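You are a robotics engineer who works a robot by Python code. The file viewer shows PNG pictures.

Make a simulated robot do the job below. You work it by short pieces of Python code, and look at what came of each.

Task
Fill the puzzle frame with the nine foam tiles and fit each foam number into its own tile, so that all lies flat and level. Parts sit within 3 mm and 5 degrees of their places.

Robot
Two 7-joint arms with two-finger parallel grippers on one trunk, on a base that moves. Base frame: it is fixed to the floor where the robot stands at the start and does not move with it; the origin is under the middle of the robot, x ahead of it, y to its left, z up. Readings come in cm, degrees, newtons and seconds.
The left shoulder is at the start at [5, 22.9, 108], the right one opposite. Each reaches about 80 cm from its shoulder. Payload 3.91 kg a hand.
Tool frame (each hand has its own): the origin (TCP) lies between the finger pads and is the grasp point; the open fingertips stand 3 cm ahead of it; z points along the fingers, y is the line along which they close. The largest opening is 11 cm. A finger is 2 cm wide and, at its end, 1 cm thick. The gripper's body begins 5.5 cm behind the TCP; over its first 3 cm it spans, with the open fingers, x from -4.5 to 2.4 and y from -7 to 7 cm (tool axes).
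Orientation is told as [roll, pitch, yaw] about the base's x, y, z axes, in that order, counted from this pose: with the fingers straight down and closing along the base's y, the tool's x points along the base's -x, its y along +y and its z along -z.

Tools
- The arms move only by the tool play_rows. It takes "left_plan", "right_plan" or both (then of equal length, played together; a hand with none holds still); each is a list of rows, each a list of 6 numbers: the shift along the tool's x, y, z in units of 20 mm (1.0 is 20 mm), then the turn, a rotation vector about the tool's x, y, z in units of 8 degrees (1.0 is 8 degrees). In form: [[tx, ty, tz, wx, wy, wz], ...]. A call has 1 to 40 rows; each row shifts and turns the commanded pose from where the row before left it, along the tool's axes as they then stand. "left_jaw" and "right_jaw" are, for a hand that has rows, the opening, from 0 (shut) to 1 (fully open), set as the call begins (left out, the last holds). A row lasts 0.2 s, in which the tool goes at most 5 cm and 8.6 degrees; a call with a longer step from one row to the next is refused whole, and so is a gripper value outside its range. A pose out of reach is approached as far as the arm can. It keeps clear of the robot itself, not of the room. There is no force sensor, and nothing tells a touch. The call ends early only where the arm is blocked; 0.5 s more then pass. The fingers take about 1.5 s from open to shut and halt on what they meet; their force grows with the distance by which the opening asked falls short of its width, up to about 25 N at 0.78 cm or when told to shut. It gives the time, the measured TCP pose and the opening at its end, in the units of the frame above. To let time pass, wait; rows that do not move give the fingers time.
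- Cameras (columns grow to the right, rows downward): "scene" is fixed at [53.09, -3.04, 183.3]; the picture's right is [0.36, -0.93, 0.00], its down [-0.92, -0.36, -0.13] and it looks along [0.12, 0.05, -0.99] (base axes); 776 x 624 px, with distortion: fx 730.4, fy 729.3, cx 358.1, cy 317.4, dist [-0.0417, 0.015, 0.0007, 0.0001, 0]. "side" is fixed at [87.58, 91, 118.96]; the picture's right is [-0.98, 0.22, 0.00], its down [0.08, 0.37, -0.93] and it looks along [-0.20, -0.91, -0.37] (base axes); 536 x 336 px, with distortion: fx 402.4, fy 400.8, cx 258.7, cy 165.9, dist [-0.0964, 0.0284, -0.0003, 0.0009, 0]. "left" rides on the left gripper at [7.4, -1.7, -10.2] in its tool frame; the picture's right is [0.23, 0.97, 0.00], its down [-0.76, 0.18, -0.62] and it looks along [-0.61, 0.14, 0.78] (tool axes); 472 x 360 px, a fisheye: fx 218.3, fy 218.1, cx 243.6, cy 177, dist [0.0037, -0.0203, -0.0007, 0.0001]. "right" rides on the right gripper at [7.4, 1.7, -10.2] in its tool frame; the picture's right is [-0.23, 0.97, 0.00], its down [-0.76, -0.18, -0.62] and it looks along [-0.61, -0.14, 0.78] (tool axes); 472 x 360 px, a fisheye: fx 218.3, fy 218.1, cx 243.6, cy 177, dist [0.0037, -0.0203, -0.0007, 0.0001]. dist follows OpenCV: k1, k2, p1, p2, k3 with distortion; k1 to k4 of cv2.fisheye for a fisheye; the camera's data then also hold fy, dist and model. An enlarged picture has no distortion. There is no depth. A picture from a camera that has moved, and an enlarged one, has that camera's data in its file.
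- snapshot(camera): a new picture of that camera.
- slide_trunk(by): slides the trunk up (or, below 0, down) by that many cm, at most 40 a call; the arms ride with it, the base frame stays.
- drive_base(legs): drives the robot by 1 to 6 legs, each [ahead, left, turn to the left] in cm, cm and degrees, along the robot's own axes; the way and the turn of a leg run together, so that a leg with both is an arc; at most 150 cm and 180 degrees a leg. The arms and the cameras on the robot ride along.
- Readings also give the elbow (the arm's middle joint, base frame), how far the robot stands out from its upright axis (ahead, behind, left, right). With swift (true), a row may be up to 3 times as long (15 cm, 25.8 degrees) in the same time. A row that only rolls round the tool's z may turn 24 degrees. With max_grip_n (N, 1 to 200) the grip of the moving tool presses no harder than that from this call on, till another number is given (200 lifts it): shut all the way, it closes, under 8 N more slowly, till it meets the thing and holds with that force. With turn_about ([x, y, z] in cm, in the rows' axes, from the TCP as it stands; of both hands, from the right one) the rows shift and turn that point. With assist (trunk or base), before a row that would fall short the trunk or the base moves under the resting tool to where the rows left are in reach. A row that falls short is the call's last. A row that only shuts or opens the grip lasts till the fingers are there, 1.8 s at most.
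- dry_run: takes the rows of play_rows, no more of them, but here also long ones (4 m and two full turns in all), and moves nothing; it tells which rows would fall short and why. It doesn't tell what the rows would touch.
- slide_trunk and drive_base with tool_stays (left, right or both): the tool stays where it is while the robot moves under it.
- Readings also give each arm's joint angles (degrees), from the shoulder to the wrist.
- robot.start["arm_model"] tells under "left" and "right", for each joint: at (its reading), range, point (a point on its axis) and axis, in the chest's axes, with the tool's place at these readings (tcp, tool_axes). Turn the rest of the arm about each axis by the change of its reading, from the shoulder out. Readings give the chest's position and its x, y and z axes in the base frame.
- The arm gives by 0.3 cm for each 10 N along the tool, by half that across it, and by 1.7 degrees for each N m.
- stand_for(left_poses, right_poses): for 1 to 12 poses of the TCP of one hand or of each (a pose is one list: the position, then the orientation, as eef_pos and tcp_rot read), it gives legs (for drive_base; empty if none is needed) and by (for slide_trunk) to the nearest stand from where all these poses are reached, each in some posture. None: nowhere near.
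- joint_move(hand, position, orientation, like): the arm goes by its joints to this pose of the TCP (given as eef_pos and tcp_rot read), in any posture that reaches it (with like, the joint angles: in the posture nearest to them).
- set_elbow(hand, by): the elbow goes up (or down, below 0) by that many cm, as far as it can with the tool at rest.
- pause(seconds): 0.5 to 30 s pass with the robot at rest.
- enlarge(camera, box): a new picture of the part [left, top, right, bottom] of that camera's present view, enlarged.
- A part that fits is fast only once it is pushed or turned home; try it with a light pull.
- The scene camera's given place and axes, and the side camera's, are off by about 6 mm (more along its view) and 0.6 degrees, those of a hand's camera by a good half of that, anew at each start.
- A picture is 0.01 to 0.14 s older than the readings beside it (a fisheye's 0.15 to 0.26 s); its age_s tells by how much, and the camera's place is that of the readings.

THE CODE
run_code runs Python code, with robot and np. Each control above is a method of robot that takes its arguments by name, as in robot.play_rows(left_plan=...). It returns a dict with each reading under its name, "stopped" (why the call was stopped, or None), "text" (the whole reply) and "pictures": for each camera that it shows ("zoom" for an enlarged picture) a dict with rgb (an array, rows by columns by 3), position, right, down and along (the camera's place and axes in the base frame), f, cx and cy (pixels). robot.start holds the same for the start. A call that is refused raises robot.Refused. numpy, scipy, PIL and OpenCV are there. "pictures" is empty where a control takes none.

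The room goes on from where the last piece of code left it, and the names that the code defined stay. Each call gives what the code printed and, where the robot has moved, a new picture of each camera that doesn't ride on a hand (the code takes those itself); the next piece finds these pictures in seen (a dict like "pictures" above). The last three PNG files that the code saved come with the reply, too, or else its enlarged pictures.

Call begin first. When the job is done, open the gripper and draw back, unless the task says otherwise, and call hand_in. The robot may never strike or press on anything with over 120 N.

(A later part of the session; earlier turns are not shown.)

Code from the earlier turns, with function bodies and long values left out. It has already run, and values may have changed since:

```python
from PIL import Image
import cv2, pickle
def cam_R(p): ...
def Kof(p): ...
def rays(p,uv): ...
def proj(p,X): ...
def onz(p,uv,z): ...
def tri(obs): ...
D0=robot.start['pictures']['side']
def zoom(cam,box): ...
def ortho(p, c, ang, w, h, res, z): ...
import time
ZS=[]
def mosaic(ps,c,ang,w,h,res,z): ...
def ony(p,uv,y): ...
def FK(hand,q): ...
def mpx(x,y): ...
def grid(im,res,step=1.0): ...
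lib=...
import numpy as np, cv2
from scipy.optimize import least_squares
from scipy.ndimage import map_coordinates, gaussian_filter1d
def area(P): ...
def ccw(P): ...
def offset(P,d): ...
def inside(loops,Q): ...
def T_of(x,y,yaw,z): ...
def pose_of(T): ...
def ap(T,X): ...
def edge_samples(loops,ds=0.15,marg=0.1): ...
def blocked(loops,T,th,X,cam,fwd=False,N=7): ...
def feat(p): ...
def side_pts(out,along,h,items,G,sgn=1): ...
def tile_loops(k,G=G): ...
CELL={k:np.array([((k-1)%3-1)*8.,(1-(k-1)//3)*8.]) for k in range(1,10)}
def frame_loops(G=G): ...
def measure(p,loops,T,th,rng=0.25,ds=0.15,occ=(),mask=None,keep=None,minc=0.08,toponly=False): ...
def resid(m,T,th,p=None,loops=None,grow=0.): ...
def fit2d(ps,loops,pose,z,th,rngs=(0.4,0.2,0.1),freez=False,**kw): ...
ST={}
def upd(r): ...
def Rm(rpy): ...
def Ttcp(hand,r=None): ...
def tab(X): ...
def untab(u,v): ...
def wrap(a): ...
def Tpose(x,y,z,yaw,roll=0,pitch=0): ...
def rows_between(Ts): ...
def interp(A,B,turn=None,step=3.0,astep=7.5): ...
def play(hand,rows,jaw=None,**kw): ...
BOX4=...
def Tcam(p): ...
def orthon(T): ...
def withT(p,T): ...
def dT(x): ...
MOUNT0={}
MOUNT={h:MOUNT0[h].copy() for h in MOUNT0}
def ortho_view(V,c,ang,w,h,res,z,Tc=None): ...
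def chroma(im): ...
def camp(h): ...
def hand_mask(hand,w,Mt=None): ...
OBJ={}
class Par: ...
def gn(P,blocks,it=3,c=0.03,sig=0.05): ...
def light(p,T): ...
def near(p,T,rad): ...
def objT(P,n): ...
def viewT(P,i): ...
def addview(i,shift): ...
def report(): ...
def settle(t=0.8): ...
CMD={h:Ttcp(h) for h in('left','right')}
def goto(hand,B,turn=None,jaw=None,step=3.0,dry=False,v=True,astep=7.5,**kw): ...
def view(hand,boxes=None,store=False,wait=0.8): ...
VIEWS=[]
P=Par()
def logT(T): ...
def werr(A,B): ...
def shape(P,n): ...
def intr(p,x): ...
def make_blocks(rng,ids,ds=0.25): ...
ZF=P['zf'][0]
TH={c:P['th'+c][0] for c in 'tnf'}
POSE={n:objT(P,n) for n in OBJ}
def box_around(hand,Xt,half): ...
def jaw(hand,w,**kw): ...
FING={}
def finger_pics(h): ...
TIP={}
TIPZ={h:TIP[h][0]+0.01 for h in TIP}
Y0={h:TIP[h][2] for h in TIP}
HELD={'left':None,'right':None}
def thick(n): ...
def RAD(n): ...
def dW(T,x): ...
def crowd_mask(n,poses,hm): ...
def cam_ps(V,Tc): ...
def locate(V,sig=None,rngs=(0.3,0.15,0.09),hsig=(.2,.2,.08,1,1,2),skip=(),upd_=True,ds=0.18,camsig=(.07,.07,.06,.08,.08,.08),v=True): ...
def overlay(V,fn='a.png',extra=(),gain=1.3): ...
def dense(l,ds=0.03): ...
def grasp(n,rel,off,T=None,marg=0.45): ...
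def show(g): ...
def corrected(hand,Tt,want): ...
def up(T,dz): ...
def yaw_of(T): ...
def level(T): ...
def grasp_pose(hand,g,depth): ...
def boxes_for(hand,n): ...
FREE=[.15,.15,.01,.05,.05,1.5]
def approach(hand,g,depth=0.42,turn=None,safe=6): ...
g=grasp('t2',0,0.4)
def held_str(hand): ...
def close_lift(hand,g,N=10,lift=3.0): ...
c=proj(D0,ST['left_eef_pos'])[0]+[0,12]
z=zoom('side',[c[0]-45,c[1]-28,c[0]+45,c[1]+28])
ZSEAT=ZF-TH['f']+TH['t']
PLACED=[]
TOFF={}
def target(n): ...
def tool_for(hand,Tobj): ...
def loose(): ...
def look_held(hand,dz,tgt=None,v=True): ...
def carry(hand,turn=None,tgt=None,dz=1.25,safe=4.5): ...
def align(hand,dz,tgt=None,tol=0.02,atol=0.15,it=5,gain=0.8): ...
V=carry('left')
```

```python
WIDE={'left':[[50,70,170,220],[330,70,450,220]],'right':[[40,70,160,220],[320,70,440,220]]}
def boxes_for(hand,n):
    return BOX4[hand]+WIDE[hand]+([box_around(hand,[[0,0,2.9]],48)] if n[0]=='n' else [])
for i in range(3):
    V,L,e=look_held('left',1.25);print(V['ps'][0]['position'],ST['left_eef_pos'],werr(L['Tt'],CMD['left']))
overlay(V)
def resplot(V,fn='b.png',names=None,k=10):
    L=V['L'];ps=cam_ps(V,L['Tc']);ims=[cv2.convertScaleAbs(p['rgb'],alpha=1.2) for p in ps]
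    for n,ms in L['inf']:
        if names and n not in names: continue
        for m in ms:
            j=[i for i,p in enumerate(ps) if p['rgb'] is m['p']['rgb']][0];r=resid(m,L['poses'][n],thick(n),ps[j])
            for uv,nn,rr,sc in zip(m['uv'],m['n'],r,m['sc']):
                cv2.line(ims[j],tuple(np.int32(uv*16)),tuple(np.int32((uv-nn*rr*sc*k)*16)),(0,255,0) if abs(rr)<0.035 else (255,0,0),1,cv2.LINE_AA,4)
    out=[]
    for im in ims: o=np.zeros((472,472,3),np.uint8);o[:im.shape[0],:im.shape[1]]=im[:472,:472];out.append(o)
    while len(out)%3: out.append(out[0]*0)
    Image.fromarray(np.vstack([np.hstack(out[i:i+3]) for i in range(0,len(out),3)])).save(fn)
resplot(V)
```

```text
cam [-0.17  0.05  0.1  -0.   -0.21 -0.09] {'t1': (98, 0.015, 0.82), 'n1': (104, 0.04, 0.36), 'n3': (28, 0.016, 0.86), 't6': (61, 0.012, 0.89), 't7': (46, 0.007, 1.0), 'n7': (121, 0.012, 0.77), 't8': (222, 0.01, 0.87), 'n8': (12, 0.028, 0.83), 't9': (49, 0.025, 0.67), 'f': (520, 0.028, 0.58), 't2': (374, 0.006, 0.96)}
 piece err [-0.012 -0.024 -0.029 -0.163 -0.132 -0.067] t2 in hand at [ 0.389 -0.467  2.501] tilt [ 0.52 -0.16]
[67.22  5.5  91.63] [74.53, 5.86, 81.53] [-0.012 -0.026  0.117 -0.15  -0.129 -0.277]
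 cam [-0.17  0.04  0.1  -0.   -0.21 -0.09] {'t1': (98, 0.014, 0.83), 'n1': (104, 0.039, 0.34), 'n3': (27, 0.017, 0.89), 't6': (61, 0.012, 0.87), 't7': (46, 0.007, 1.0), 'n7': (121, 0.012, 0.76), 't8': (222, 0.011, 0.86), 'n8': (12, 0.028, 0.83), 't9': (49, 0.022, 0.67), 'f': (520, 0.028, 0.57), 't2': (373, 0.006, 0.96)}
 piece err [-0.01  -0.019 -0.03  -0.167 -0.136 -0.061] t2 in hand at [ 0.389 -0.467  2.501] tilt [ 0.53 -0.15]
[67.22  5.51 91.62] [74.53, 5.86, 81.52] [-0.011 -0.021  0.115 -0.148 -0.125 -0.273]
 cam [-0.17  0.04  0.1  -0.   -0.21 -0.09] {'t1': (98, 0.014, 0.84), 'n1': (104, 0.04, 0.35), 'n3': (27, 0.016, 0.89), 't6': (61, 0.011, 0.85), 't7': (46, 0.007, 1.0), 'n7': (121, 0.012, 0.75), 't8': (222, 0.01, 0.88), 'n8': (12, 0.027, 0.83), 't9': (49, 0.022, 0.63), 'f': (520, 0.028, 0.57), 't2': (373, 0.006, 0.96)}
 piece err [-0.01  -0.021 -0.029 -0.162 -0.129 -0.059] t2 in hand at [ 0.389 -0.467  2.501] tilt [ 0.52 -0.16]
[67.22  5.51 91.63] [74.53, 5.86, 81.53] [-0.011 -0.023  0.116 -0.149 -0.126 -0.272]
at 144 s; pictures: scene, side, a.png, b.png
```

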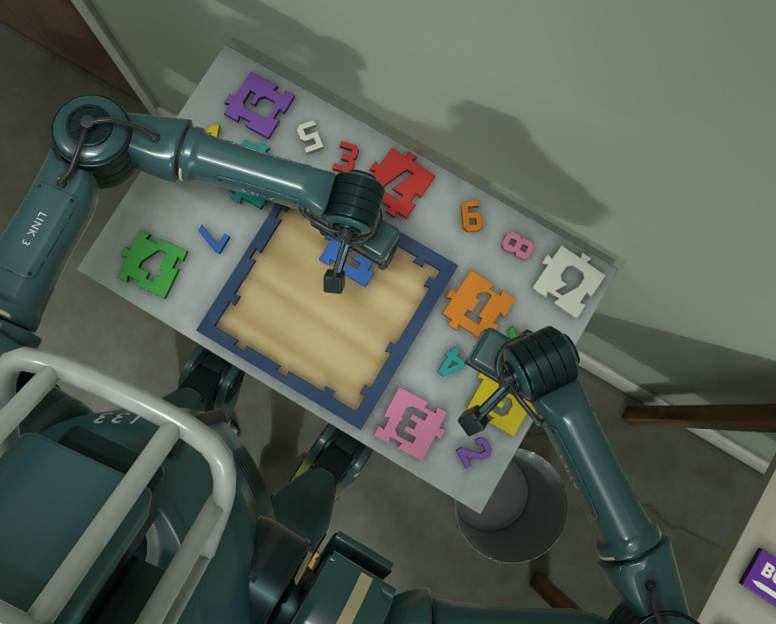

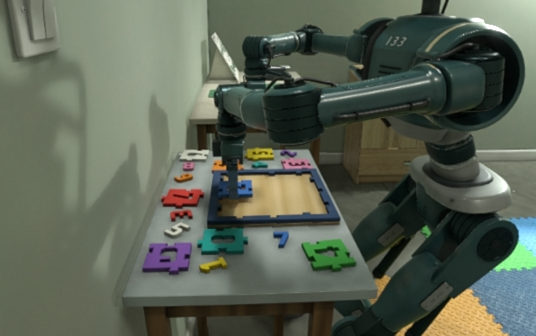

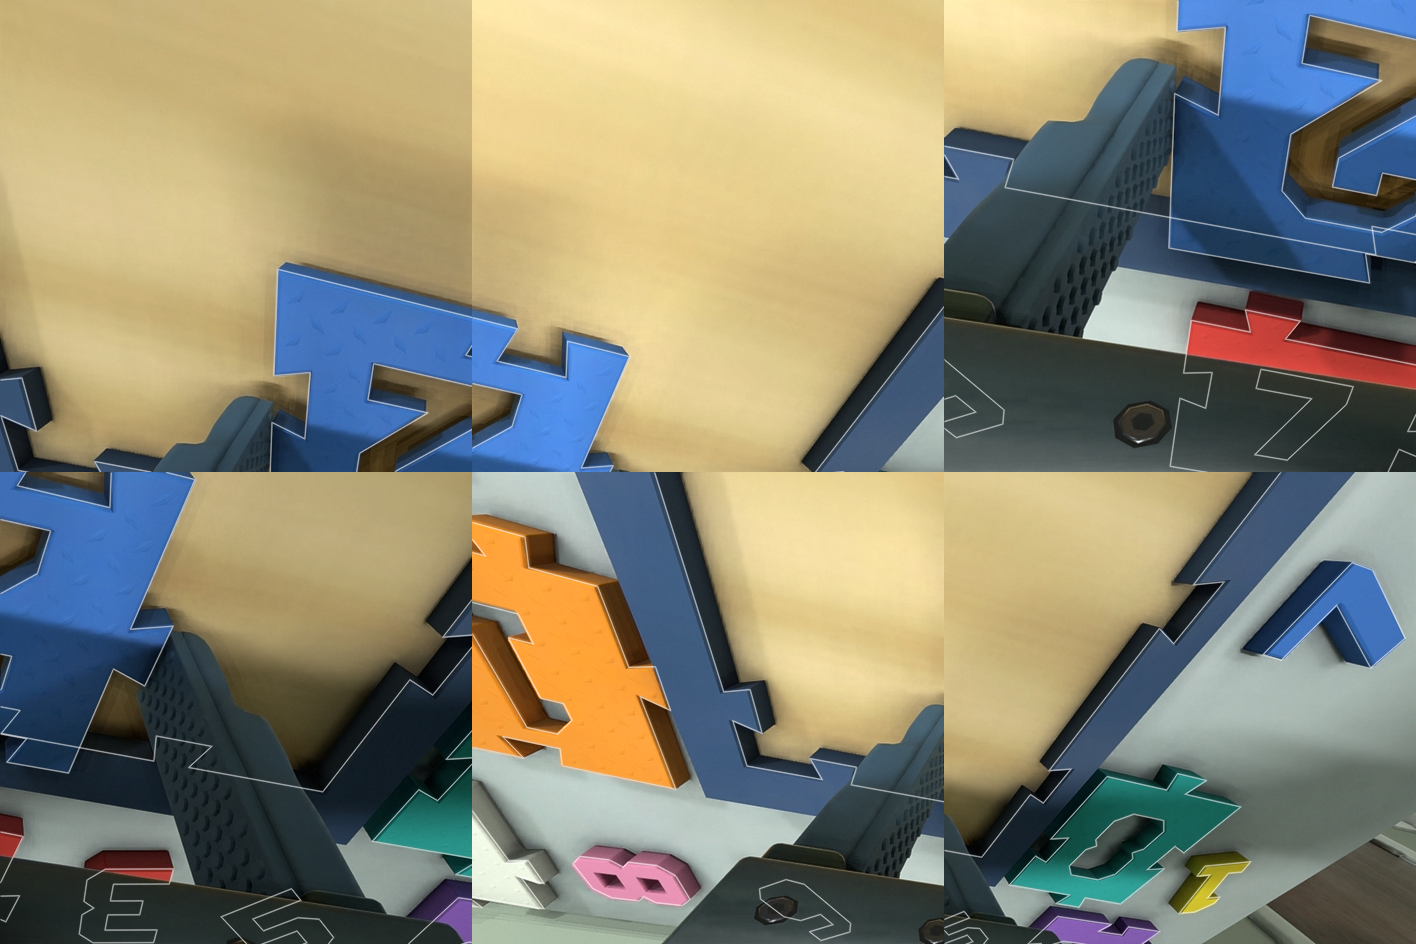

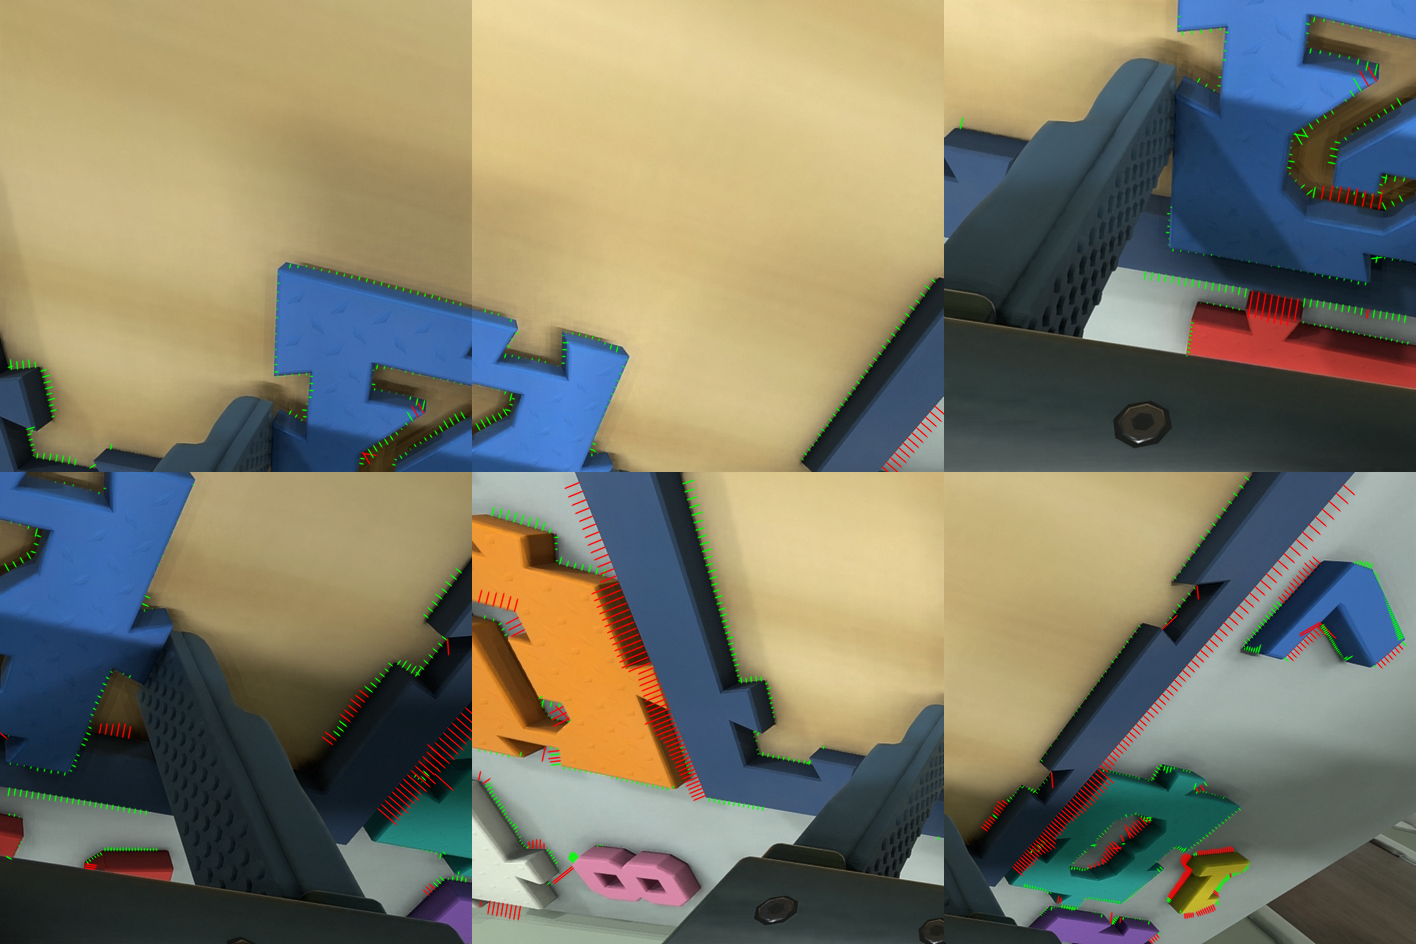

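```python
RIM={c:np.zeros(2) for c in 'tnf'}
def rim_off(tn,r,kind):
    return r*(np.sqrt(1+tn*tn)-1-tn) if kind=='round' else -r*np.minimum(tn,1)
KIND='round'
def tan_view(m,T,p):
    S=m['S'];c=(p['position']-T[:3,3])@T[:3,:3]
    return np.abs(np.sum((c[:2]-S[:,:2])*S[:,2:4],1))/c[2]
V['occ']={'t2':V['L']['poses']['t2']};VIEWS.append(V);addview(len(VIEWS)-1,np.zeros(2))
for (u,v,z,yaw) in [(-6,-6,83,-9.6),(2,-8,83,50),(-20,-2,82.5,-9.6),(-2,8,83,-9.6)]:
    goto('left',Tpose(*untab(u,v),z,yaw),v=False);V=view('left',boxes_for('left','t'));L=locate(V,upd_=False,v=False)
    V['occ']={'t2':L['poses']['t2']};VIEWS.append(V);addview(len(VIEWS)-1,np.zeros(2))
goto('left',Tpose(*untab(-24,-4),86,-9.6),v=False)
for (u,v,z,yaw) in [(6,-6,83,-9.6),(0,-8,83,-70),(0,4,83,-9.6),(22,-2,82.5,-9.6)]:
    goto('right',Tpose(*untab(u,v),z,yaw),v=False);V=view('right',boxes_for('right','t'));V['occ']={};VIEWS.append(V);addview(len(VIEWS)-1,np.zeros(2))
goto('right',Tpose(*untab(26,-4),88,-9.6),v=False)
ids=['scene']+list(range(len(VIEWS)))
for i in range(len(VIEWS)): P.sig[P.ix['v%d'%i]]=[.06,.06,.06,.08,.08,.08]
for c in 'tnf': P.add('rim'+c,[0.,0.],0.2)
def make_blocks(rng,ids,ds=0.25):
    blocks=[];info=[]
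    for n,o in OBJ.items(): o['loops']=shape(P,n)
    for i in ids:
        h='scene' if i=='scene' else VIEWS[i]['hand']
        Tc=viewT(P,i);ps=ZS if i=='scene' else VIEWS[i]['ps'];hm=None if i=='scene' else hand_mask(h,VIEWS[i]['w'])
        poses={n:objT(P,n) for n in OBJ};late=i!='scene' and 'occ' in VIEWS[i]
        if late: del poses['t2'];poses.update(VIEWS[i]['occ'])
        for n,o in OBJ.items():
            if late and n=='t2': continue
            T=objT(P,n);c=o['cls'];ms=[];mask=crowd_mask(n,poses,hm)
            for p0 in ps:
                p=intr(withT(p0,Tc),P['in'+h])
                if not near(p,T,20 if c=='f' else 6): continue
                m=measure(p,o['loops'],T,P['th'+c][0],rng,ds=ds,mask=mask)
                if m and len(m['S'])>3:
                    m['p0']=p0;m['tn']=tan_view(m,T,p);k=m['tn']<1.5
                    if k.sum()>3: ms.append({a:(b[k] if isinstance(b,np.ndarray) else b) for a,b in m.items()})
            if not ms: continue
            def f(P,ms=ms,i=i,n=n,c=c,h=h):
                Tc=viewT(P,i);T=objT(P,n);L=shape(P,n)
                return np.concatenate([resid(m,T,P['th'+c][0],intr(light(m['p0'],Tc),P['in'+h]),loops=L)+rim_off(m['tn'],P['rim'+c][m['bot'].astype(int)],KIND) for m in ms])
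            ex={'t':['zt','G','ho'+n[1:],'dv'+n[1:]],'n':['zt','dzn','dv'+n[1:]],'f':['zf','GF']}[c]
            blocks.append((f,(['scene'] if i=='scene' else ['v%d'%i,h])+[n,'th'+c,'in'+h,'rim'+c]+ex));info.append((i,n,ms))
    return blocks,info
print(len(VIEWS))
```

```text
27
at 169 s; pictures: scene, side, 501_zoom.png, 502_zoom.png, 503_zoom.png
```

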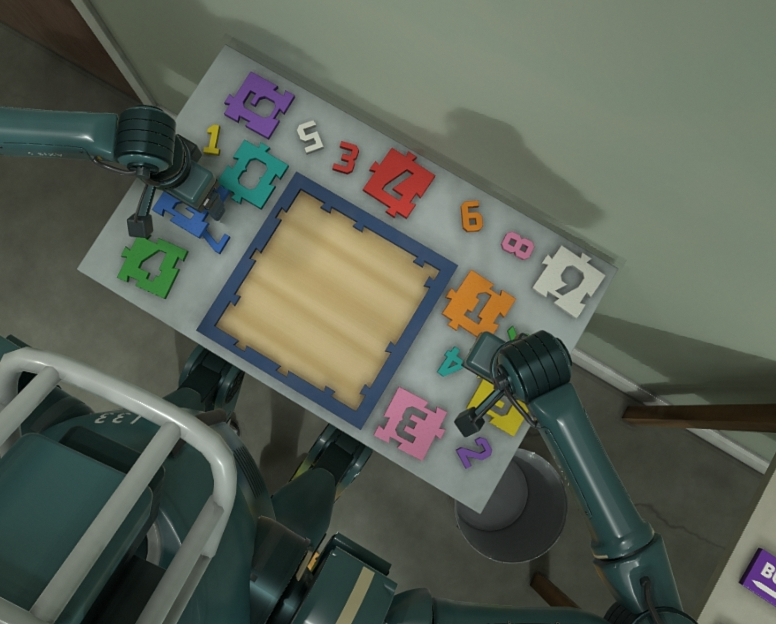

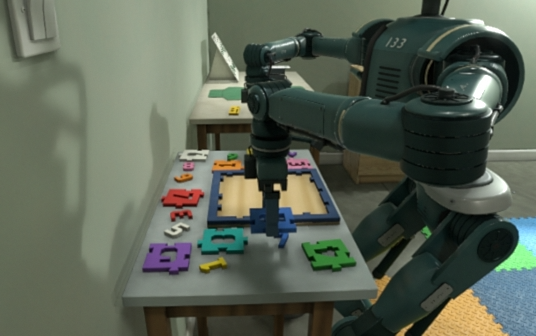

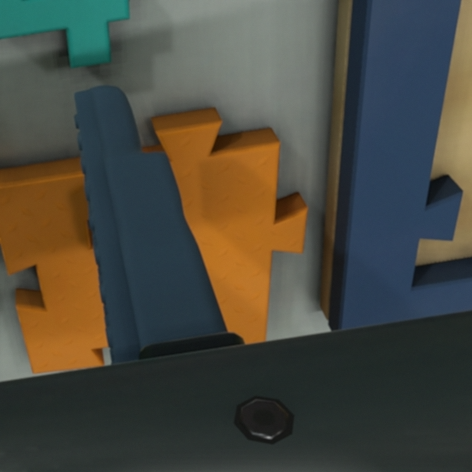

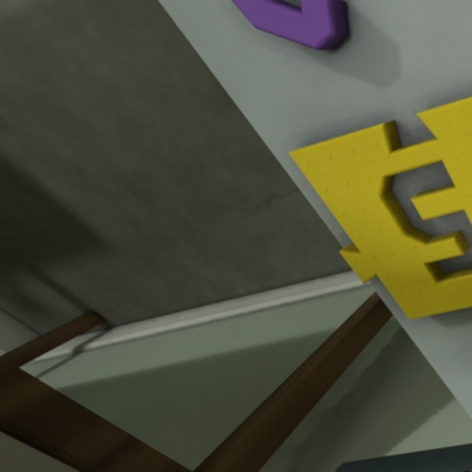

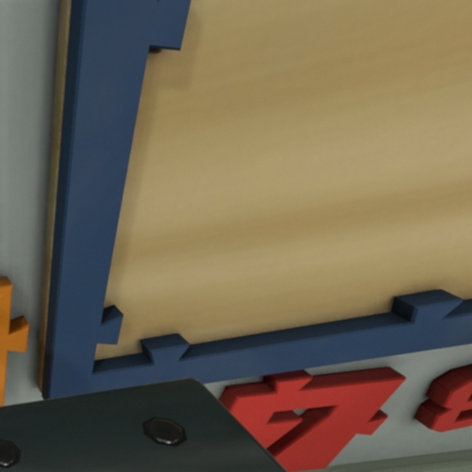

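```python
t=time.time()
for c in 'tnf': P.sig[P.ix['rim'+c]]=1e-4
blocks,info=make_blocks(0.22,ids,0.3);R=gn(P,blocks,2,0.04);print(time.time()-t)
def table():
    for c in 'ftn':
        for bot in(0,1):
            r=np.concatenate([r for r,(i,n,ms) in zip(R,info) if n[0]==c]);tn=np.concatenate([m['tn'] for i,n,ms in info if n[0]==c for m in ms]);b=np.concatenate([m['bot'] for i,n,ms in info if n[0]==c for m in ms])
            print(c,'bot' if bot else 'top',[round(float(-np.median(r[(b==bot)&(tn>=a)&(tn<a+.15)])),3) if ((b==bot)&(tn>=a)&(tn<a+.15)).sum()>15 else None for a in np.arange(0,1.5,.15)])
table()
for k in('zt','zf','dzn','tht','thn','thf','G','GF','inleft','inright'): print(k,P[k].round(4))
```

```text
59.48601150512695
f top [0.009, 0.002, -0.004, -0.012, -0.001, 0.014, 0.008, 0.015, 0.04, 0.142]
f bot [0.003, -0.001, -0.011, 0.002, -0.008, 0.0, 0.024, 0.01, 0.007, None]
t top [0.007, 0.0, -0.002, -0.006, -0.006, -0.001, 0.007, 0.018, 0.014, 0.021]
t bot [0.0, -0.004, -0.005, -0.002, -0.001, 0.001, 0.015, 0.02, 0.011, 0.062]
n top [0.006, -0.004, -0.003, -0.004, -0.011, 0.0, 0.003, 0.037, 0.02, 0.024]
n bot [-0.002, -0.007, -0.01, -0.007, 0.001, 0.003, 0.009, 0.024, 0.037, 0.038]
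zt [76.972]
zf [77.859]
dzn [-0.02]
tht [0.855]
thn [0.834]
thf [0.838]
G [3.955 0.547 0.836 0.898 0.666 0.953 0.892 0.055]
GF [12.052 13.979  0.529  0.826  0.895  0.671  0.965  0.896]
inleft [-0.005 -0.    -0.002 -0.002]
inright [ 0.001  0.     0.005 -0.005]
at 169 s; pictures: none, as the robot has not moved
```

```python
for c in 'tnf': P.sig[P.ix['rim'+c]]=0.2
xs={}
x_=P.x.copy()
for KIND in('chamfer','round'):
    P.x=x_.copy();R=gn(P,blocks,3,0.025);r=np.concatenate(R);print(KIND,np.sum(np.log1p((r/0.025)**2)),np.median(abs(r)));table();xs[KIND]=P.x.copy()
    for k in('zt','zf','dzn','tht','thn','thf','rimt','rimn','rimf','G','GF','inleft','inright'): print(k,P[k].round(4),end='; ')
    print()
```

```text
chamfer 8729.916019579454 0.009407900542742112
f top [0.008, 0.001, -0.004, -0.011, -0.001, 0.012, 0.011, 0.014, -0.007, 0.054]
f bot [0.002, -0.001, -0.008, -0.0, -0.003, 0.006, 0.012, 0.003, 0.006, None]
t top [0.006, -0.0, -0.002, -0.005, -0.005, 0.001, 0.009, 0.005, 0.014, -0.005]
t bot [-0.0, -0.004, -0.004, -0.001, 0.0, 0.002, 0.008, 0.014, -0.001, 0.007]
n top [0.003, -0.003, -0.002, -0.002, -0.008, 0.005, 0.01, 0.02, 0.009, -0.003]
n bot [-0.003, -0.006, -0.008, -0.005, 0.003, 0.001, 0.011, 0.02, 0.013, -0.001]
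zt [77.029]; zf [78.035]; dzn [0.006]; tht [0.987]; thn [1.015]; thf [1.135]; rimt [0.087 0.058]; rimn [0.108 0.082]; rimf [0.211 0.103]; G [3.957 0.548 0.839 0.898 0.663 0.952 0.893 0.053]; GF [12.048 13.98   0.532  0.831  0.896  0.667  0.962  0.896]; inleft [-0.005 -0.    -0.003 -0.001]; inright [ 0.003  0.     0.006 -0.005]; 
round 8179.9670641942885 0.008318876736885014
f top [0.002, 0.002, 0.001, -0.005, 0.002, 0.006, 0.002, 0.01, -0.01, 0.07]
f bot [-0.003, 0.002, -0.002, 0.004, -0.002, 0.001, 0.003, -0.0, 0.005, None]
t top [0.002, -0.0, -0.0, -0.003, -0.003, 0.0, 0.006, 0.002, 0.014, -0.003]
t bot [-0.003, -0.003, -0.0, 0.002, 0.001, -0.001, 0.002, 0.005, -0.004, 0.004]
n top [0.005, 0.0, -0.0, 0.0, -0.008, 0.0, 0.002, 0.011, 0.01, 0.002]
n bot [-0.0, -0.001, -0.003, -0.002, 0.003, -0.001, 0.004, 0.011, 0.007, -0.004]
zt [77.007]; zf [77.953]; dzn [-0.011]; tht [1.02]; thn [0.998]; thf [1.087]; rimt [0.103 0.188]; rimn [0.089 0.159]; rimf [0.204 0.222]; G [3.964 0.557 0.849 0.898 0.653 0.942 0.894 0.046]; GF [12.038 13.99   0.546  0.844  0.897  0.653  0.948  0.896]; inleft [-0.003 -0.001 -0.003 -0.   ]; inright [ 0.004  0.     0.007 -0.004];
at 169 s; pictures: none, as the robot has not moved
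```

```python
KIND='round';P.x=xs['round'].copy()
R=gn(P,blocks,2,0.02)
for n,o in OBJ.items(): o['loops']=shape(P,n)
for h in('left','right'): MOUNT[h]=MOUNT0[h]@dT(P[h])
INTR={h:P['in'+h].copy() for h in('left','right','scene')}
TSCENE=viewT(P,'scene');ZT=P['zt'][0];ZF=P['zf'][0];TH={c:P['th'+c][0] for c in 'tnf'};RIM={c:P['rim'+c].copy() for c in 'tnf'}
POSE={n:objT(P,n) for n in OBJ};print(ZT,ZF,TH,RIM,INTR,pose_of(POSE['f']),P['left'],P['right'])
src=lib[lib.index('def measure('):lib.index('def fit2d')]
src=src.replace("toponly=False):","toponly=False,rim=(0,0)):").replace("    ok=np.ones(len(S),bool)\n","    tn=np.abs(np.sum((c[:2]-S[:,:2])*S[:,2:4],1))/c[2];dl=rim_off(tn,np.array(rim)[facing.astype(int)],'round');ok=tn<1.25\n")
src=src.replace("X=ap(T,Xl);q=proj(p,X)","Xl=Xl+Nl*dl[:,None];X=ap(T,Xl);q=proj(p,X)").replace("S,Xl,q,nq,sc,facing,tq=S[ok],","dl=dl[ok];S,Xl,q,nq,sc,facing,tq=S[ok],").replace("return dict(p=p,","return dict(d=dl[ok],p=p,").replace("xy+S[:,2:4]*grow","xy+S[:,2:4]*(grow+m['d'][:,None])")
exec(src)
_measure=measure
def measure(p,loops,T,th,*a,**k):
    c=[c for c in TH if TH[c]==th][0];return _measure(p,loops,T,th,*a,rim=RIM[c],**k)
# fingertips again with the new mount
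for h in('left','right'):
    data=[]
    for wm,s,p in FING[h]:
        p=dict(p);x=pickle.load(open('cal.pkl','rb'))['INTR'][h];f0=p['f']/(1+x[0]);p.update(f=f0,cx=p['cx']-x[1]*f0,cy=p['cy']-x[2]*f0);p=intr(withT(p,MOUNT[h]),INTR[h])
        g_=cv2.GaussianBlur(p['rgb'][...,0].astype(np.float32),(0,0),0.7);graz=abs(s*wm/2-MOUNT[h][1,3])<2.5
        for x in (np.linspace(0.7,0.85,4) if graz else np.linspace(-0.7,0.8,12)):
            ys=s*(wm/2+np.linspace(-0.15,0.35,101));q=proj(p,np.c_[np.full(101,x),ys,np.full(101,3.)])
            v=map_coordinates(g_,[q[:,1],q[:,0]],order=1);i=np.argmax(v<(v[:5].mean()+v[-5:].mean())/2);data.append((wm,s,rays(p,q[i])[0]))
    c=MOUNT[h][:3,3]
    o=least_squares(lambda x:[c[1]+d[1]/d[2]*(x[0]-c[2])-(s*(wm/2+x[1])+x[2]) for wm,s,d in data],[3,0.1,0],loss='soft_l1',f_scale=0.01);TIP[h]=o.x;print(h,o.x)
TIPZ={h:TIP[h][0]+0.02 for h in TIP};Y0={h:TIP[h][2] for h in TIP}
ZSEAT=ZF-TH['f']+TH['t'];print('seat',ZSEAT)
V=view('left',boxes_for('left','t'));L=locate(V);print(held_str('left'))
V=carry('left',dz=1.35);resplot(V)
```

```text
77.00783371620165 77.9561668080614 {'t': np.float64(1.027672814151488), 'n': np.float64(1.0095722528821078), 'f': np.float64(1.0949960914207884)} {'t': array([0.108, 0.197]), 'n': array([0.093, 0.171]), 'f': array([0.213, 0.227])} {'left': array([-0.003, -0.   , -0.003, -0.   ]), 'right': array([ 0.004,  0.   ,  0.007, -0.004]), 'scene': array([-0.005, -0.001, -0.002, -0.   ])} [66.193  6.967 -9.775 77.956] [ 0.286 -0.089 -0.067  0.239  0.035  0.077] [-0.145  0.1    0.055 -0.133 -0.106  0.035]
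Traceback (most recent call last):
  File "code31", line 9, in <module>
    src=lib[lib.index('def measure('):lib.index('def fit2d')]
            ~~~~~~~~~^^^^^^^^^^^^^^^^
ValueError: substring not found
at 169 s; pictures: none, as the robot has not moved
```

```python
def measure(p,loops,T,th,rng=0.25,ds=0.15,mask=None,keep=None,minc=0.08):
    rim=RIM[[c for c in TH if TH[c]==th][0]]
    S=edge_samples(loops,ds)
    if keep is not None: S=S[keep(S)]
    c=ap(np.linalg.inv(T),p['position'][None])[0]
    dd=np.sum((c[:2]-S[:,:2])*S[:,2:4],1);facing=dd>0;tn=abs(dd)/c[2];dl=rim_off(tn,rim[facing.astype(int)],'round')
    Xl=np.c_[S[:,:2],-th*facing];Nl=np.c_[S[:,2:4],np.zeros(len(S))];Xe=Xl+Nl*dl[:,None]
    X=ap(T,Xe);q=proj(p,X);El=np.c_[-Nl[:,1],Nl[:,0],Nl[:,2]]
    tq=proj(p,ap(T,Xe+El*0.01))-q;tq/=np.linalg.norm(tq,axis=1,keepdims=True);nq=np.c_[tq[:,1],-tq[:,0]]
    dn=np.sum((proj(p,ap(T,Xe+Nl*0.01))-q)*nq,1)/0.01;nq*=np.sign(dn)[:,None];sc=np.abs(dn)
    H,W=p['rgb'].shape[:2];R=rng*sc+3
    ok=(tn<1.25)&(q[:,0]>R)&(q[:,0]<W-1-R)&(q[:,1]>R)&(q[:,1]<H-1-R)&((X-p['position'])@p['along']>1)
    k=np.where(ok)[0]
    if len(k)==0: return None
    o=np.ones(len(k),bool)
    for e in (0.02,0.13):
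        Xo=ap(T,Xl[k]+Nl[k]*e);o&=~blocked(loops,T,th,Xo,p['position'])&~blocked(loops,T,th,Xo,p['position'],True)
    if mask is not None: o&=mask(p,X[k],q[k])
    k=k[o]
    if len(k)==0: return None
    S,q,nq,sc,facing,tq,dl=S[k],q[k],nq[k],sc[k],facing[k],tq[k],dl[k]
    F=feat(p);Rp=np.median(sc)*rng+2;s=np.arange(-Rp,Rp+0.01,0.5)
    prof=0;w=max(0.7,np.median(sc)*0.035)
    for o in (-w,0,w):
        pts=q[:,None]+nq[:,None]*s[None,:,None]+tq[:,None]*o
        prof=prof+cv2.remap(F,pts[...,0].astype(np.float32),pts[...,1].astype(np.float32),cv2.INTER_LINEAR)/3
    g=np.linalg.norm(gaussian_filter1d(prof,2.0,axis=1,order=1),axis=2)
    gw=g*np.exp(-0.5*(s/(Rp*0.9))**2);i=np.clip(gw.argmax(1),1,len(s)-2);r=np.arange(len(S))
    a,b,c_=g[r,i-1],g[r,i],g[r,i+1];off=s[i]+0.5*np.clip(0.5*(a-c_)/np.minimum(a-2*b+c_,-1e-9),-1,1)
    ok=(b*8>minc)&(i>2)&(i<len(s)-3)
    return dict(p=p,S=S[ok],bot=facing[ok],uv=(q+nq*off[:,None])[ok],n=nq[ok],sc=sc[ok],g=b[ok]*8,d=dl[ok])
def resid(m,T,th,p=None):
    S=m['S'];X=ap(T,np.c_[S[:,:2]+S[:,2:4]*m['d'][:,None],-th*m['bot']])
    return np.sum((proj(p or m['p'],X)-m['uv'])*m['n'],1)/m['sc']
INTR_OLD=pickle.load(open('cal.pkl','rb'))['INTR']
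for h in('left','right'):
    data=[]
    for wm,s,p in FING[h]:
        p=dict(p);x=INTR_OLD[h];f0=p['f']/(1+x[0]);p.update(f=f0,cx=p['cx']-x[1]*f0,cy=p['cy']-x[2]*f0);p=intr(withT(p,MOUNT[h]),INTR[h])
        g_=cv2.GaussianBlur(p['rgb'][...,0].astype(np.float32),(0,0),0.7);graz=abs(s*wm/2-MOUNT[h][1,3])<2.5
        for x in (np.linspace(0.7,0.85,4) if graz else np.linspace(-0.7,0.8,12)):
            ys=s*(wm/2+np.linspace(-0.15,0.35,101));q=proj(p,np.c_[np.full(101,x),ys,np.full(101,3.)])
            v=map_coordinates(g_,[q[:,1],q[:,0]],order=1);i=np.argmax(v<(v[:5].mean()+v[-5:].mean())/2);data.append((wm,s,rays(p,q[i])[0]))
    c=MOUNT[h][:3,3]
    o=least_squares(lambda x:[c[1]+d[1]/d[2]*(x[0]-c[2])-(s*(wm/2+x[1])+x[2]) for wm,s,d in data],[3,0.1,0],loss='soft_l1',f_scale=0.01);TIP[h]=o.x;print(h,o.x)
TIPZ={h:TIP[h][0]+0.02 for h in TIP};Y0={h:TIP[h][2] for h in TIP}
ZSEAT=ZF-TH['f']+TH['t'];print('seat',ZSEAT)
V=view('left',boxes_for('left','t'));L=locate(V);print(held_str('left'))
V=carry('left',dz=1.35);resplot(V)
```

```text
left [2.928 0.066 0.001]
right [2.918 0.086 0.054]
seat 77.8888435307921
 cam [-0.02 -0.02 -0.09 -0.01  0.06 -0.09] {'n1': (48, 0.012, 0.9), 't4': (199, 0.004, 0.92), 't6': (37, 0.005, 1.0), 'n6': (23, 0.002, 0.96), 't7': (29, 0.009, 0.93), 'n7': (63, 0.004, 1.0), 't8': (82, 0.005, 0.98), 'f': (438, 0.007, 0.97), 't2': (355, 0.007, 0.97)}
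t2 in hand at [ 0.395 -0.456  2.486] tilt [ 0.14 -0.02]
left [74.64, 5.92, 85.08] [0.1, 0.2, -9.9] w 8.78 err [ 0.09 -0.07  0.21] q [83.9, 12.9, -90.5, 88.3, -95.8, 88.1, -105.1]
 cam [ 0.02  0.05 -0.06  0.02  0.   -0.03] {'t1': (100, 0.007, 0.98), 'n1': (21, 0.002, 0.95), 'n3': (33, 0.006, 0.97), 't6': (36, 0.004, 0.86), 't7': (72, 0.004, 0.99), 'n7': (98, 0.005, 0.99), 't8': (157, 0.012, 0.94), 'n8': (30, 0.004, 1.0), 't9': (10, 0.053, 0.2), 'f': (492, 0.009, 0.86), 't2': (360, 0.008, 0.86)}
 piece err [ 0.034 -0.115  0.108 -0.04  -0.373 -0.18 ] t2 in hand at [ 0.408 -0.459  2.458] tilt [0.54 0.05]
 cam [-0.15 -0.05 -0.1  -0.04  0.01  0.01] {'t1': (73, 0.007, 0.95), 'n3': (35, 0.004, 0.97), 't6': (25, 0.002, 0.8), 't7': (50, 0.003, 0.9), 'n7': (97, 0.006, 0.99), 't8': (122, 0.014, 0.89), 'n8': (14, 0.007, 1.0), 't9': (5, 0.056, 0.2), 'f': (513, 0.009, 0.88), 't2': (363, 0.007, 0.96)}
 piece err [ 0.049  0.104 -0.043  0.004  0.178  0.363] t2 in hand at [ 0.41  -0.463  2.458] tilt [ 0.41 -0.13]
 piece err [ 0.083  0.004 -0.032  0.024  0.187 -0.14 ] t2 in hand at [ 0.41  -0.464  2.457] tilt [ 0.4  -0.15]
 piece err [-0.042  0.069  0.068  0.016  0.163 -0.131] t2 in hand at [ 0.41  -0.464  2.457] tilt [ 0.41 -0.15]
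 piece err [-0.003 -0.035 -0.053  0.053  0.168  0.377] t2 in hand at [ 0.41  -0.464  2.457] tilt [ 0.41 -0.17]
 piece err [-0.001 -0.028  0.046  0.041  0.193 -0.123] t2 in hand at [ 0.41  -0.464  2.457] tilt [ 0.4  -0.16]
at 181 s; pictures: scene, side, b.png
```

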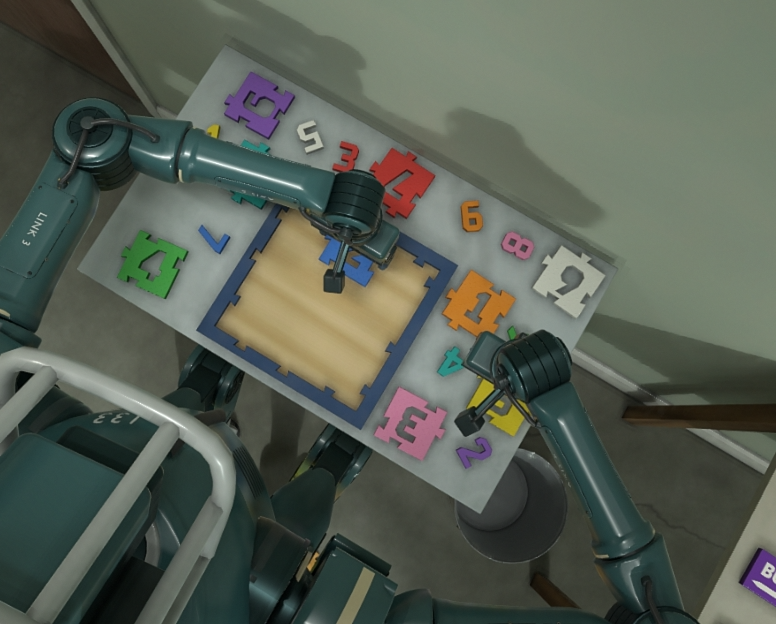

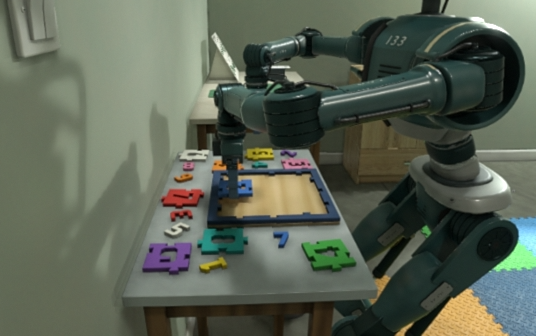

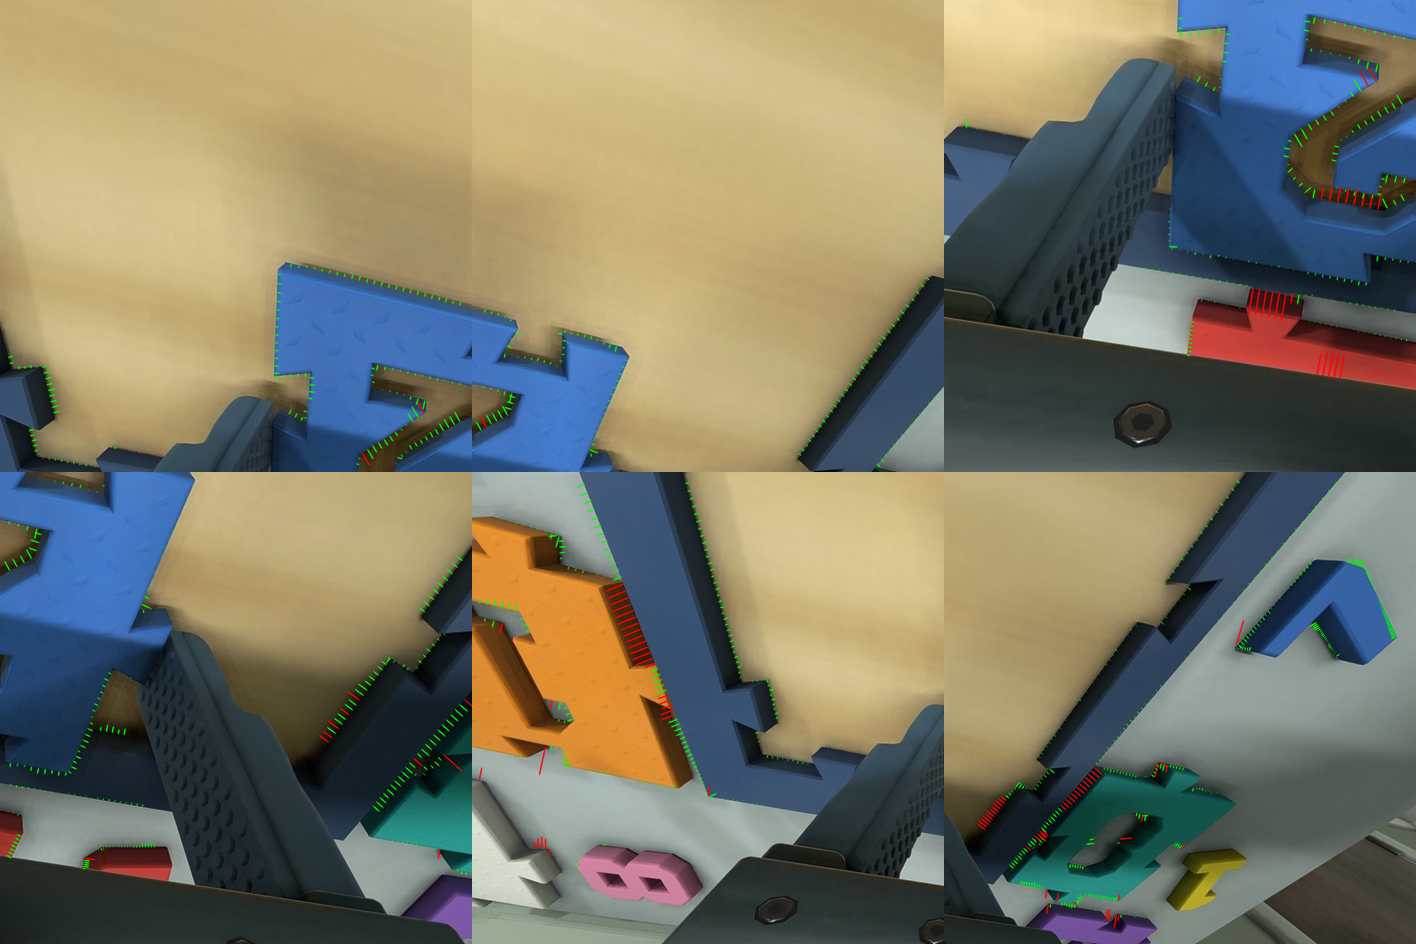

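```python
def quick(hand):
    V=view(hand,boxes_for(hand,'t'));L=locate(V,rngs=(0.2,0.09),upd_=False,v=False,ds=0.3);return L['Tt']
B0=CMD['left'].copy();LOG=[]
for k in [1,2,3,4,5,6,5,4,3,2,1,0,0]:
    goto('left',dW(B0,np.array([0.025*k,0,0,0,0,0.1*k])),v=False);Tt=quick('left');LOG.append(werr(Tt,B0))
    print(k,'moved',werr(Tt,B0).round(3),'err',werr(Tt,CMD['left']).round(3),ST['left_joint angles'])
```

```text
1 moved [ 0.121 -0.021  0.073 -0.083  0.107 -0.008] err [ 0.096 -0.021  0.073 -0.083  0.107 -0.108] [80.8, 12.7, -92.5, 86.9, -98.1, 85.1, -105.7]
2 moved [ 0.12  -0.023  0.074 -0.087  0.113 -0.009] err [ 0.07  -0.023  0.074 -0.087  0.113 -0.209] [80.8, 12.7, -92.5, 86.9, -98.1, 85.1, -105.7]
3 moved [ 0.121 -0.022  0.074 -0.085  0.106 -0.01 ] err [ 0.046 -0.022  0.074 -0.085  0.105 -0.31 ] [80.8, 12.7, -92.5, 86.9, -98.1, 85.1, -105.7]
4 moved [ 0.112 -0.017  0.068 -0.085  0.074  0.493] err [ 0.012 -0.017  0.068 -0.086  0.074  0.093] [80.8, 12.7, -92.4, 86.9, -98.1, 85.1, -105.2]
5 moved [ 0.116 -0.018  0.072 -0.088  0.079  0.491] err [-0.009 -0.018  0.072 -0.088  0.078 -0.009] [80.8, 12.7, -92.4, 86.9, -98.1, 85.1, -105.2]
6 moved [ 0.116 -0.018  0.07  -0.085  0.083  0.49 ] err [-0.034 -0.018  0.07  -0.085  0.083 -0.11 ] [80.8, 12.7, -92.4, 86.9, -98.1, 85.1, -105.2]
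5 moved [ 0.215  0.021  0.069 -0.083  0.091  0.497] err [ 0.09   0.021  0.069 -0.083  0.091 -0.003] [80.8, 12.7, -92.4, 86.8, -98.1, 85.1, -105.4]
4 moved [ 0.212  0.018  0.069 -0.083  0.089  0.494] err [ 0.112  0.018  0.069 -0.084  0.089  0.094] [80.8, 12.7, -92.4, 86.8, -98.1, 85.1, -105.4]
3 moved [ 0.117 -0.021  0.066 -0.086  0.101  0.485] err [ 0.042 -0.021  0.066 -0.086  0.1    0.185] [80.8, 12.7, -92.4, 86.9, -98.1, 85.1, -105.2]
2 moved [ 0.121 -0.018  0.067 -0.084  0.102  0.491] err [ 0.071 -0.018  0.067 -0.085  0.102  0.291] [80.8, 12.7, -92.4, 86.9, -98.1, 85.1, -105.2]
1 moved [ 0.09   0.077  0.067 -0.075  0.096  0.004] err [ 0.065  0.077  0.067 -0.075  0.096 -0.096] [80.8, 12.9, -92.5, 87.2, -98.1, 85.1, -105.7]
0 moved [-0.014  0.04   0.061 -0.079  0.086 -0.012] err [-0.014  0.04   0.061 -0.079  0.086 -0.012] [80.8, 12.8, -92.5, 87.3, -98.1, 85.1, -105.5]
0 moved [-0.009  0.045  0.063 -0.078  0.084 -0.006] err [-0.009  0.045  0.063 -0.078  0.084 -0.006] [80.8, 12.8, -92.5, 87.3, -98.1, 85.1, -105.5]
at 196 s; pictures: scene, side, 665_zoom.png, 666_zoom.png, 667_zoom.png
```

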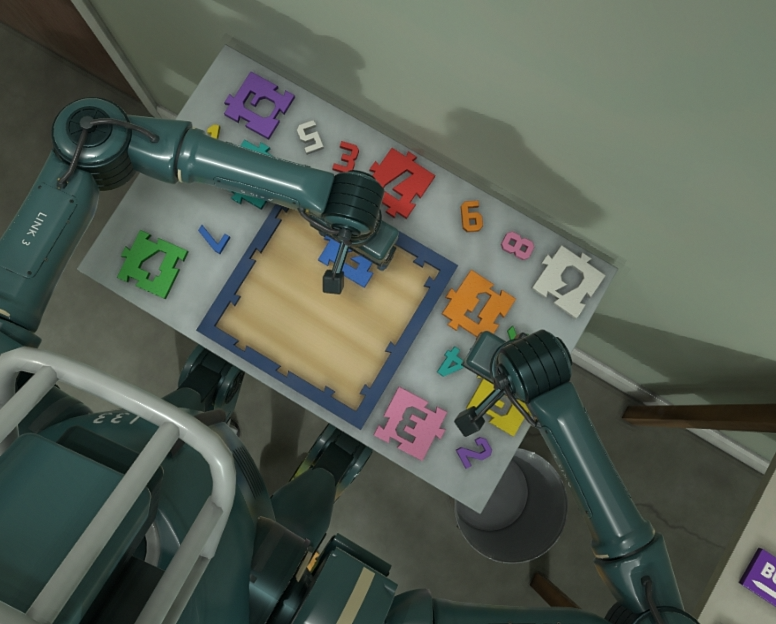

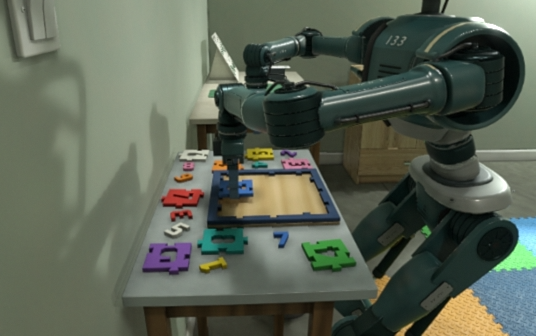

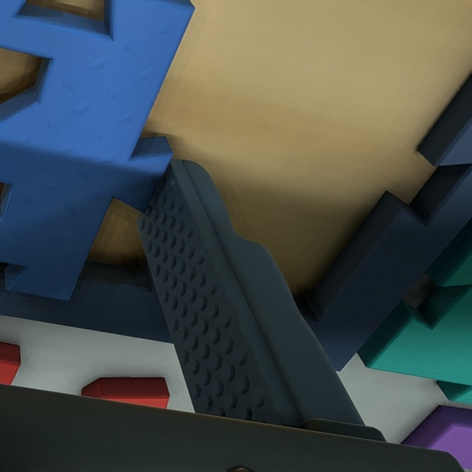

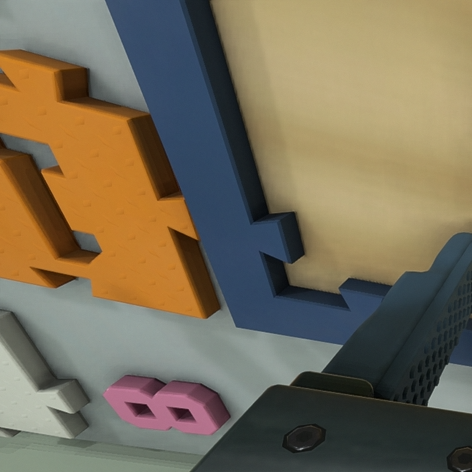

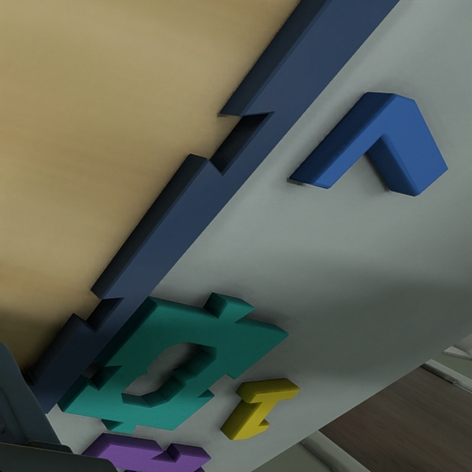

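```python
import itertools
LA=np.radians(21);LX=np.array([np.cos(LA),np.sin(LA),0]);LY=np.array([-np.sin(LA),np.cos(LA),0]);LZ=np.array([0,0,1.])
BH={'left':[np.array([0.045,0.0,0.07,-0.08,0.09,-0.01])]*4,'right':[]}
for V in VIEWS:
    if V['hand']=='right': BH['right'].append(werr(viewT(P,VIEWS.index(V) if False else [id(x) for x in VIEWS].index(id(V)))@np.linalg.inv(MOUNT['right']),V['cmd']))
def bias(hand): return np.mean(BH[hand][-14:],0)
print(bias('right'))
def misfit(n,T,Tg,zl=None):
    l=OBJ[n]['loops'][0];A=ap(T,np.c_[l,np.full(len(l),-thick(n))]);B=ap(Tg,np.c_[l,np.full(len(l),-thick(n))])
    return np.linalg.norm((A-B)[:,:2],axis=1).max()
def tilt_of(T): return np.degrees(np.arccos(min(1,abs(T[2,2]))))
def best_step(hand,Tt,Tg,dz,tiltw=0.012):
    n,Th=HELD[hand];e=werr(Tt@Th,up(Tg,dz));c0=np.round(-np.array([e[:3]@LX,e[:3]@LY,e[2]])/0.1);r0=np.round(-np.array([e[3:]@LX,e[3:]@LY,e[5]])/0.5);best=None
    for i,j,a,b,c in itertools.product((-1,0,1),repeat=5):
        T=dW(Tt,np.r_[0.1*((c0[0]+i)*LX+(c0[1]+j)*LY+c0[2]*LZ),0.5*((r0[0]+a)*LX+(r0[1]+b)*LY+(r0[2]+c)*LZ)])
        m=misfit(n,T@Th,Tg);cost=m+tiltw*tilt_of(T@Th)**2*(2 if n[0]=='t' else 1)+0.003*(abs(r0[0]+a)+abs(r0[1]+b))
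        if best is None or cost<best[0]: best=(cost,m,T,(c0[0]+i,c0[1]+j,c0[2],r0[0]+a,r0[1]+b,r0[2]+c))
    return best
def look_held(hand,dz,tgt=None,v=True):
    n=HELD[hand][0];V=view(hand,boxes_for(hand,n));L=locate(V,loose(),hsig=(.05,.05,.03,.5,.5,.5),v=v)
    Tg=tgt if tgt is not None else target(n);e=werr(L['poses'][n],up(Tg,dz));V['m']=misfit(n,L['poses'][n],Tg)
    print(' dz %.2f misfit %.3f err'%(dz,V['m']),e.round(3),held_str(hand),'q',(werr(L['Tt'],CMD[hand])-bias(hand)).round(2));return V,L,e
def align(hand,dz,tgt=None,tol=None,it=6):
    n=HELD[hand][0];tol=tol or (0.05 if n[0]=='t' else 0.03)
    for i in range(it):
        V,L,e=look_held(hand,dz,tgt,v=(i==0));BH[hand].append(werr(L['Tt'],CMD[hand]))
        if (V['m']<tol and abs(e[2])<0.09) or i==it-1: break
        c,m,T,st=best_step(hand,L['Tt'],tgt if tgt is not None else target(n),dz);print('   step',np.int32(st),'expect %.3f'%m)
        if not any(st): break
        goto(hand,dW(T,-bias(hand)),v=False,step=0.5)
    return V
V=align('left',1.3,tol=0.035)
```

```text
[ 0.189  0.141 -0.065  0.05   0.032 -0.148]
 cam [ 0.   -0.03 -0.13  0.03  0.05  0.02] {'t1': (78, 0.008, 0.97), 'n3': (31, 0.007, 0.97), 't6': (25, 0.004, 0.8), 't7': (49, 0.004, 0.92), 'n7': (97, 0.005, 0.99), 't8': (121, 0.014, 0.92), 'n8': (8, 0.005, 1.0), 't9': (7, 0.054, 0.29), 'f': (513, 0.009, 0.86), 't2': (363, 0.007, 0.97)}
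 dz 1.30 misfit 0.149 err [-0.131  0.037  0.082  0.036  0.17  -0.121] t2 in hand at [ 0.41  -0.464  2.457] tilt [ 0.42 -0.15] q [-0.05  0.04 -0.01  0.    0.    0.01]
   step [ 1 -1 -1  0  0  0] expect 0.030
 dz 1.30 misfit 0.102 err [-0.039  0.079 -0.023  0.055  0.174 -0.116] t2 in hand at [ 0.41  -0.464  2.457] tilt [ 0.4  -0.16] q [-0.04  0.1  -0.01  0.   -0.   -0.  ]
   step [ 0 -1  0  0  0  0] expect 0.026
 dz 1.30 misfit 0.029 err [-0.002 -0.019 -0.024  0.048  0.193 -0.118] t2 in hand at [ 0.41  -0.464  2.457] tilt [ 0.4  -0.15] q [ 0.   -0.01 -0.    0.01  0.01  0.  ]
at 199 s; pictures: scene, side, 689_zoom.png, 690_zoom.png, 691_zoom.png
```

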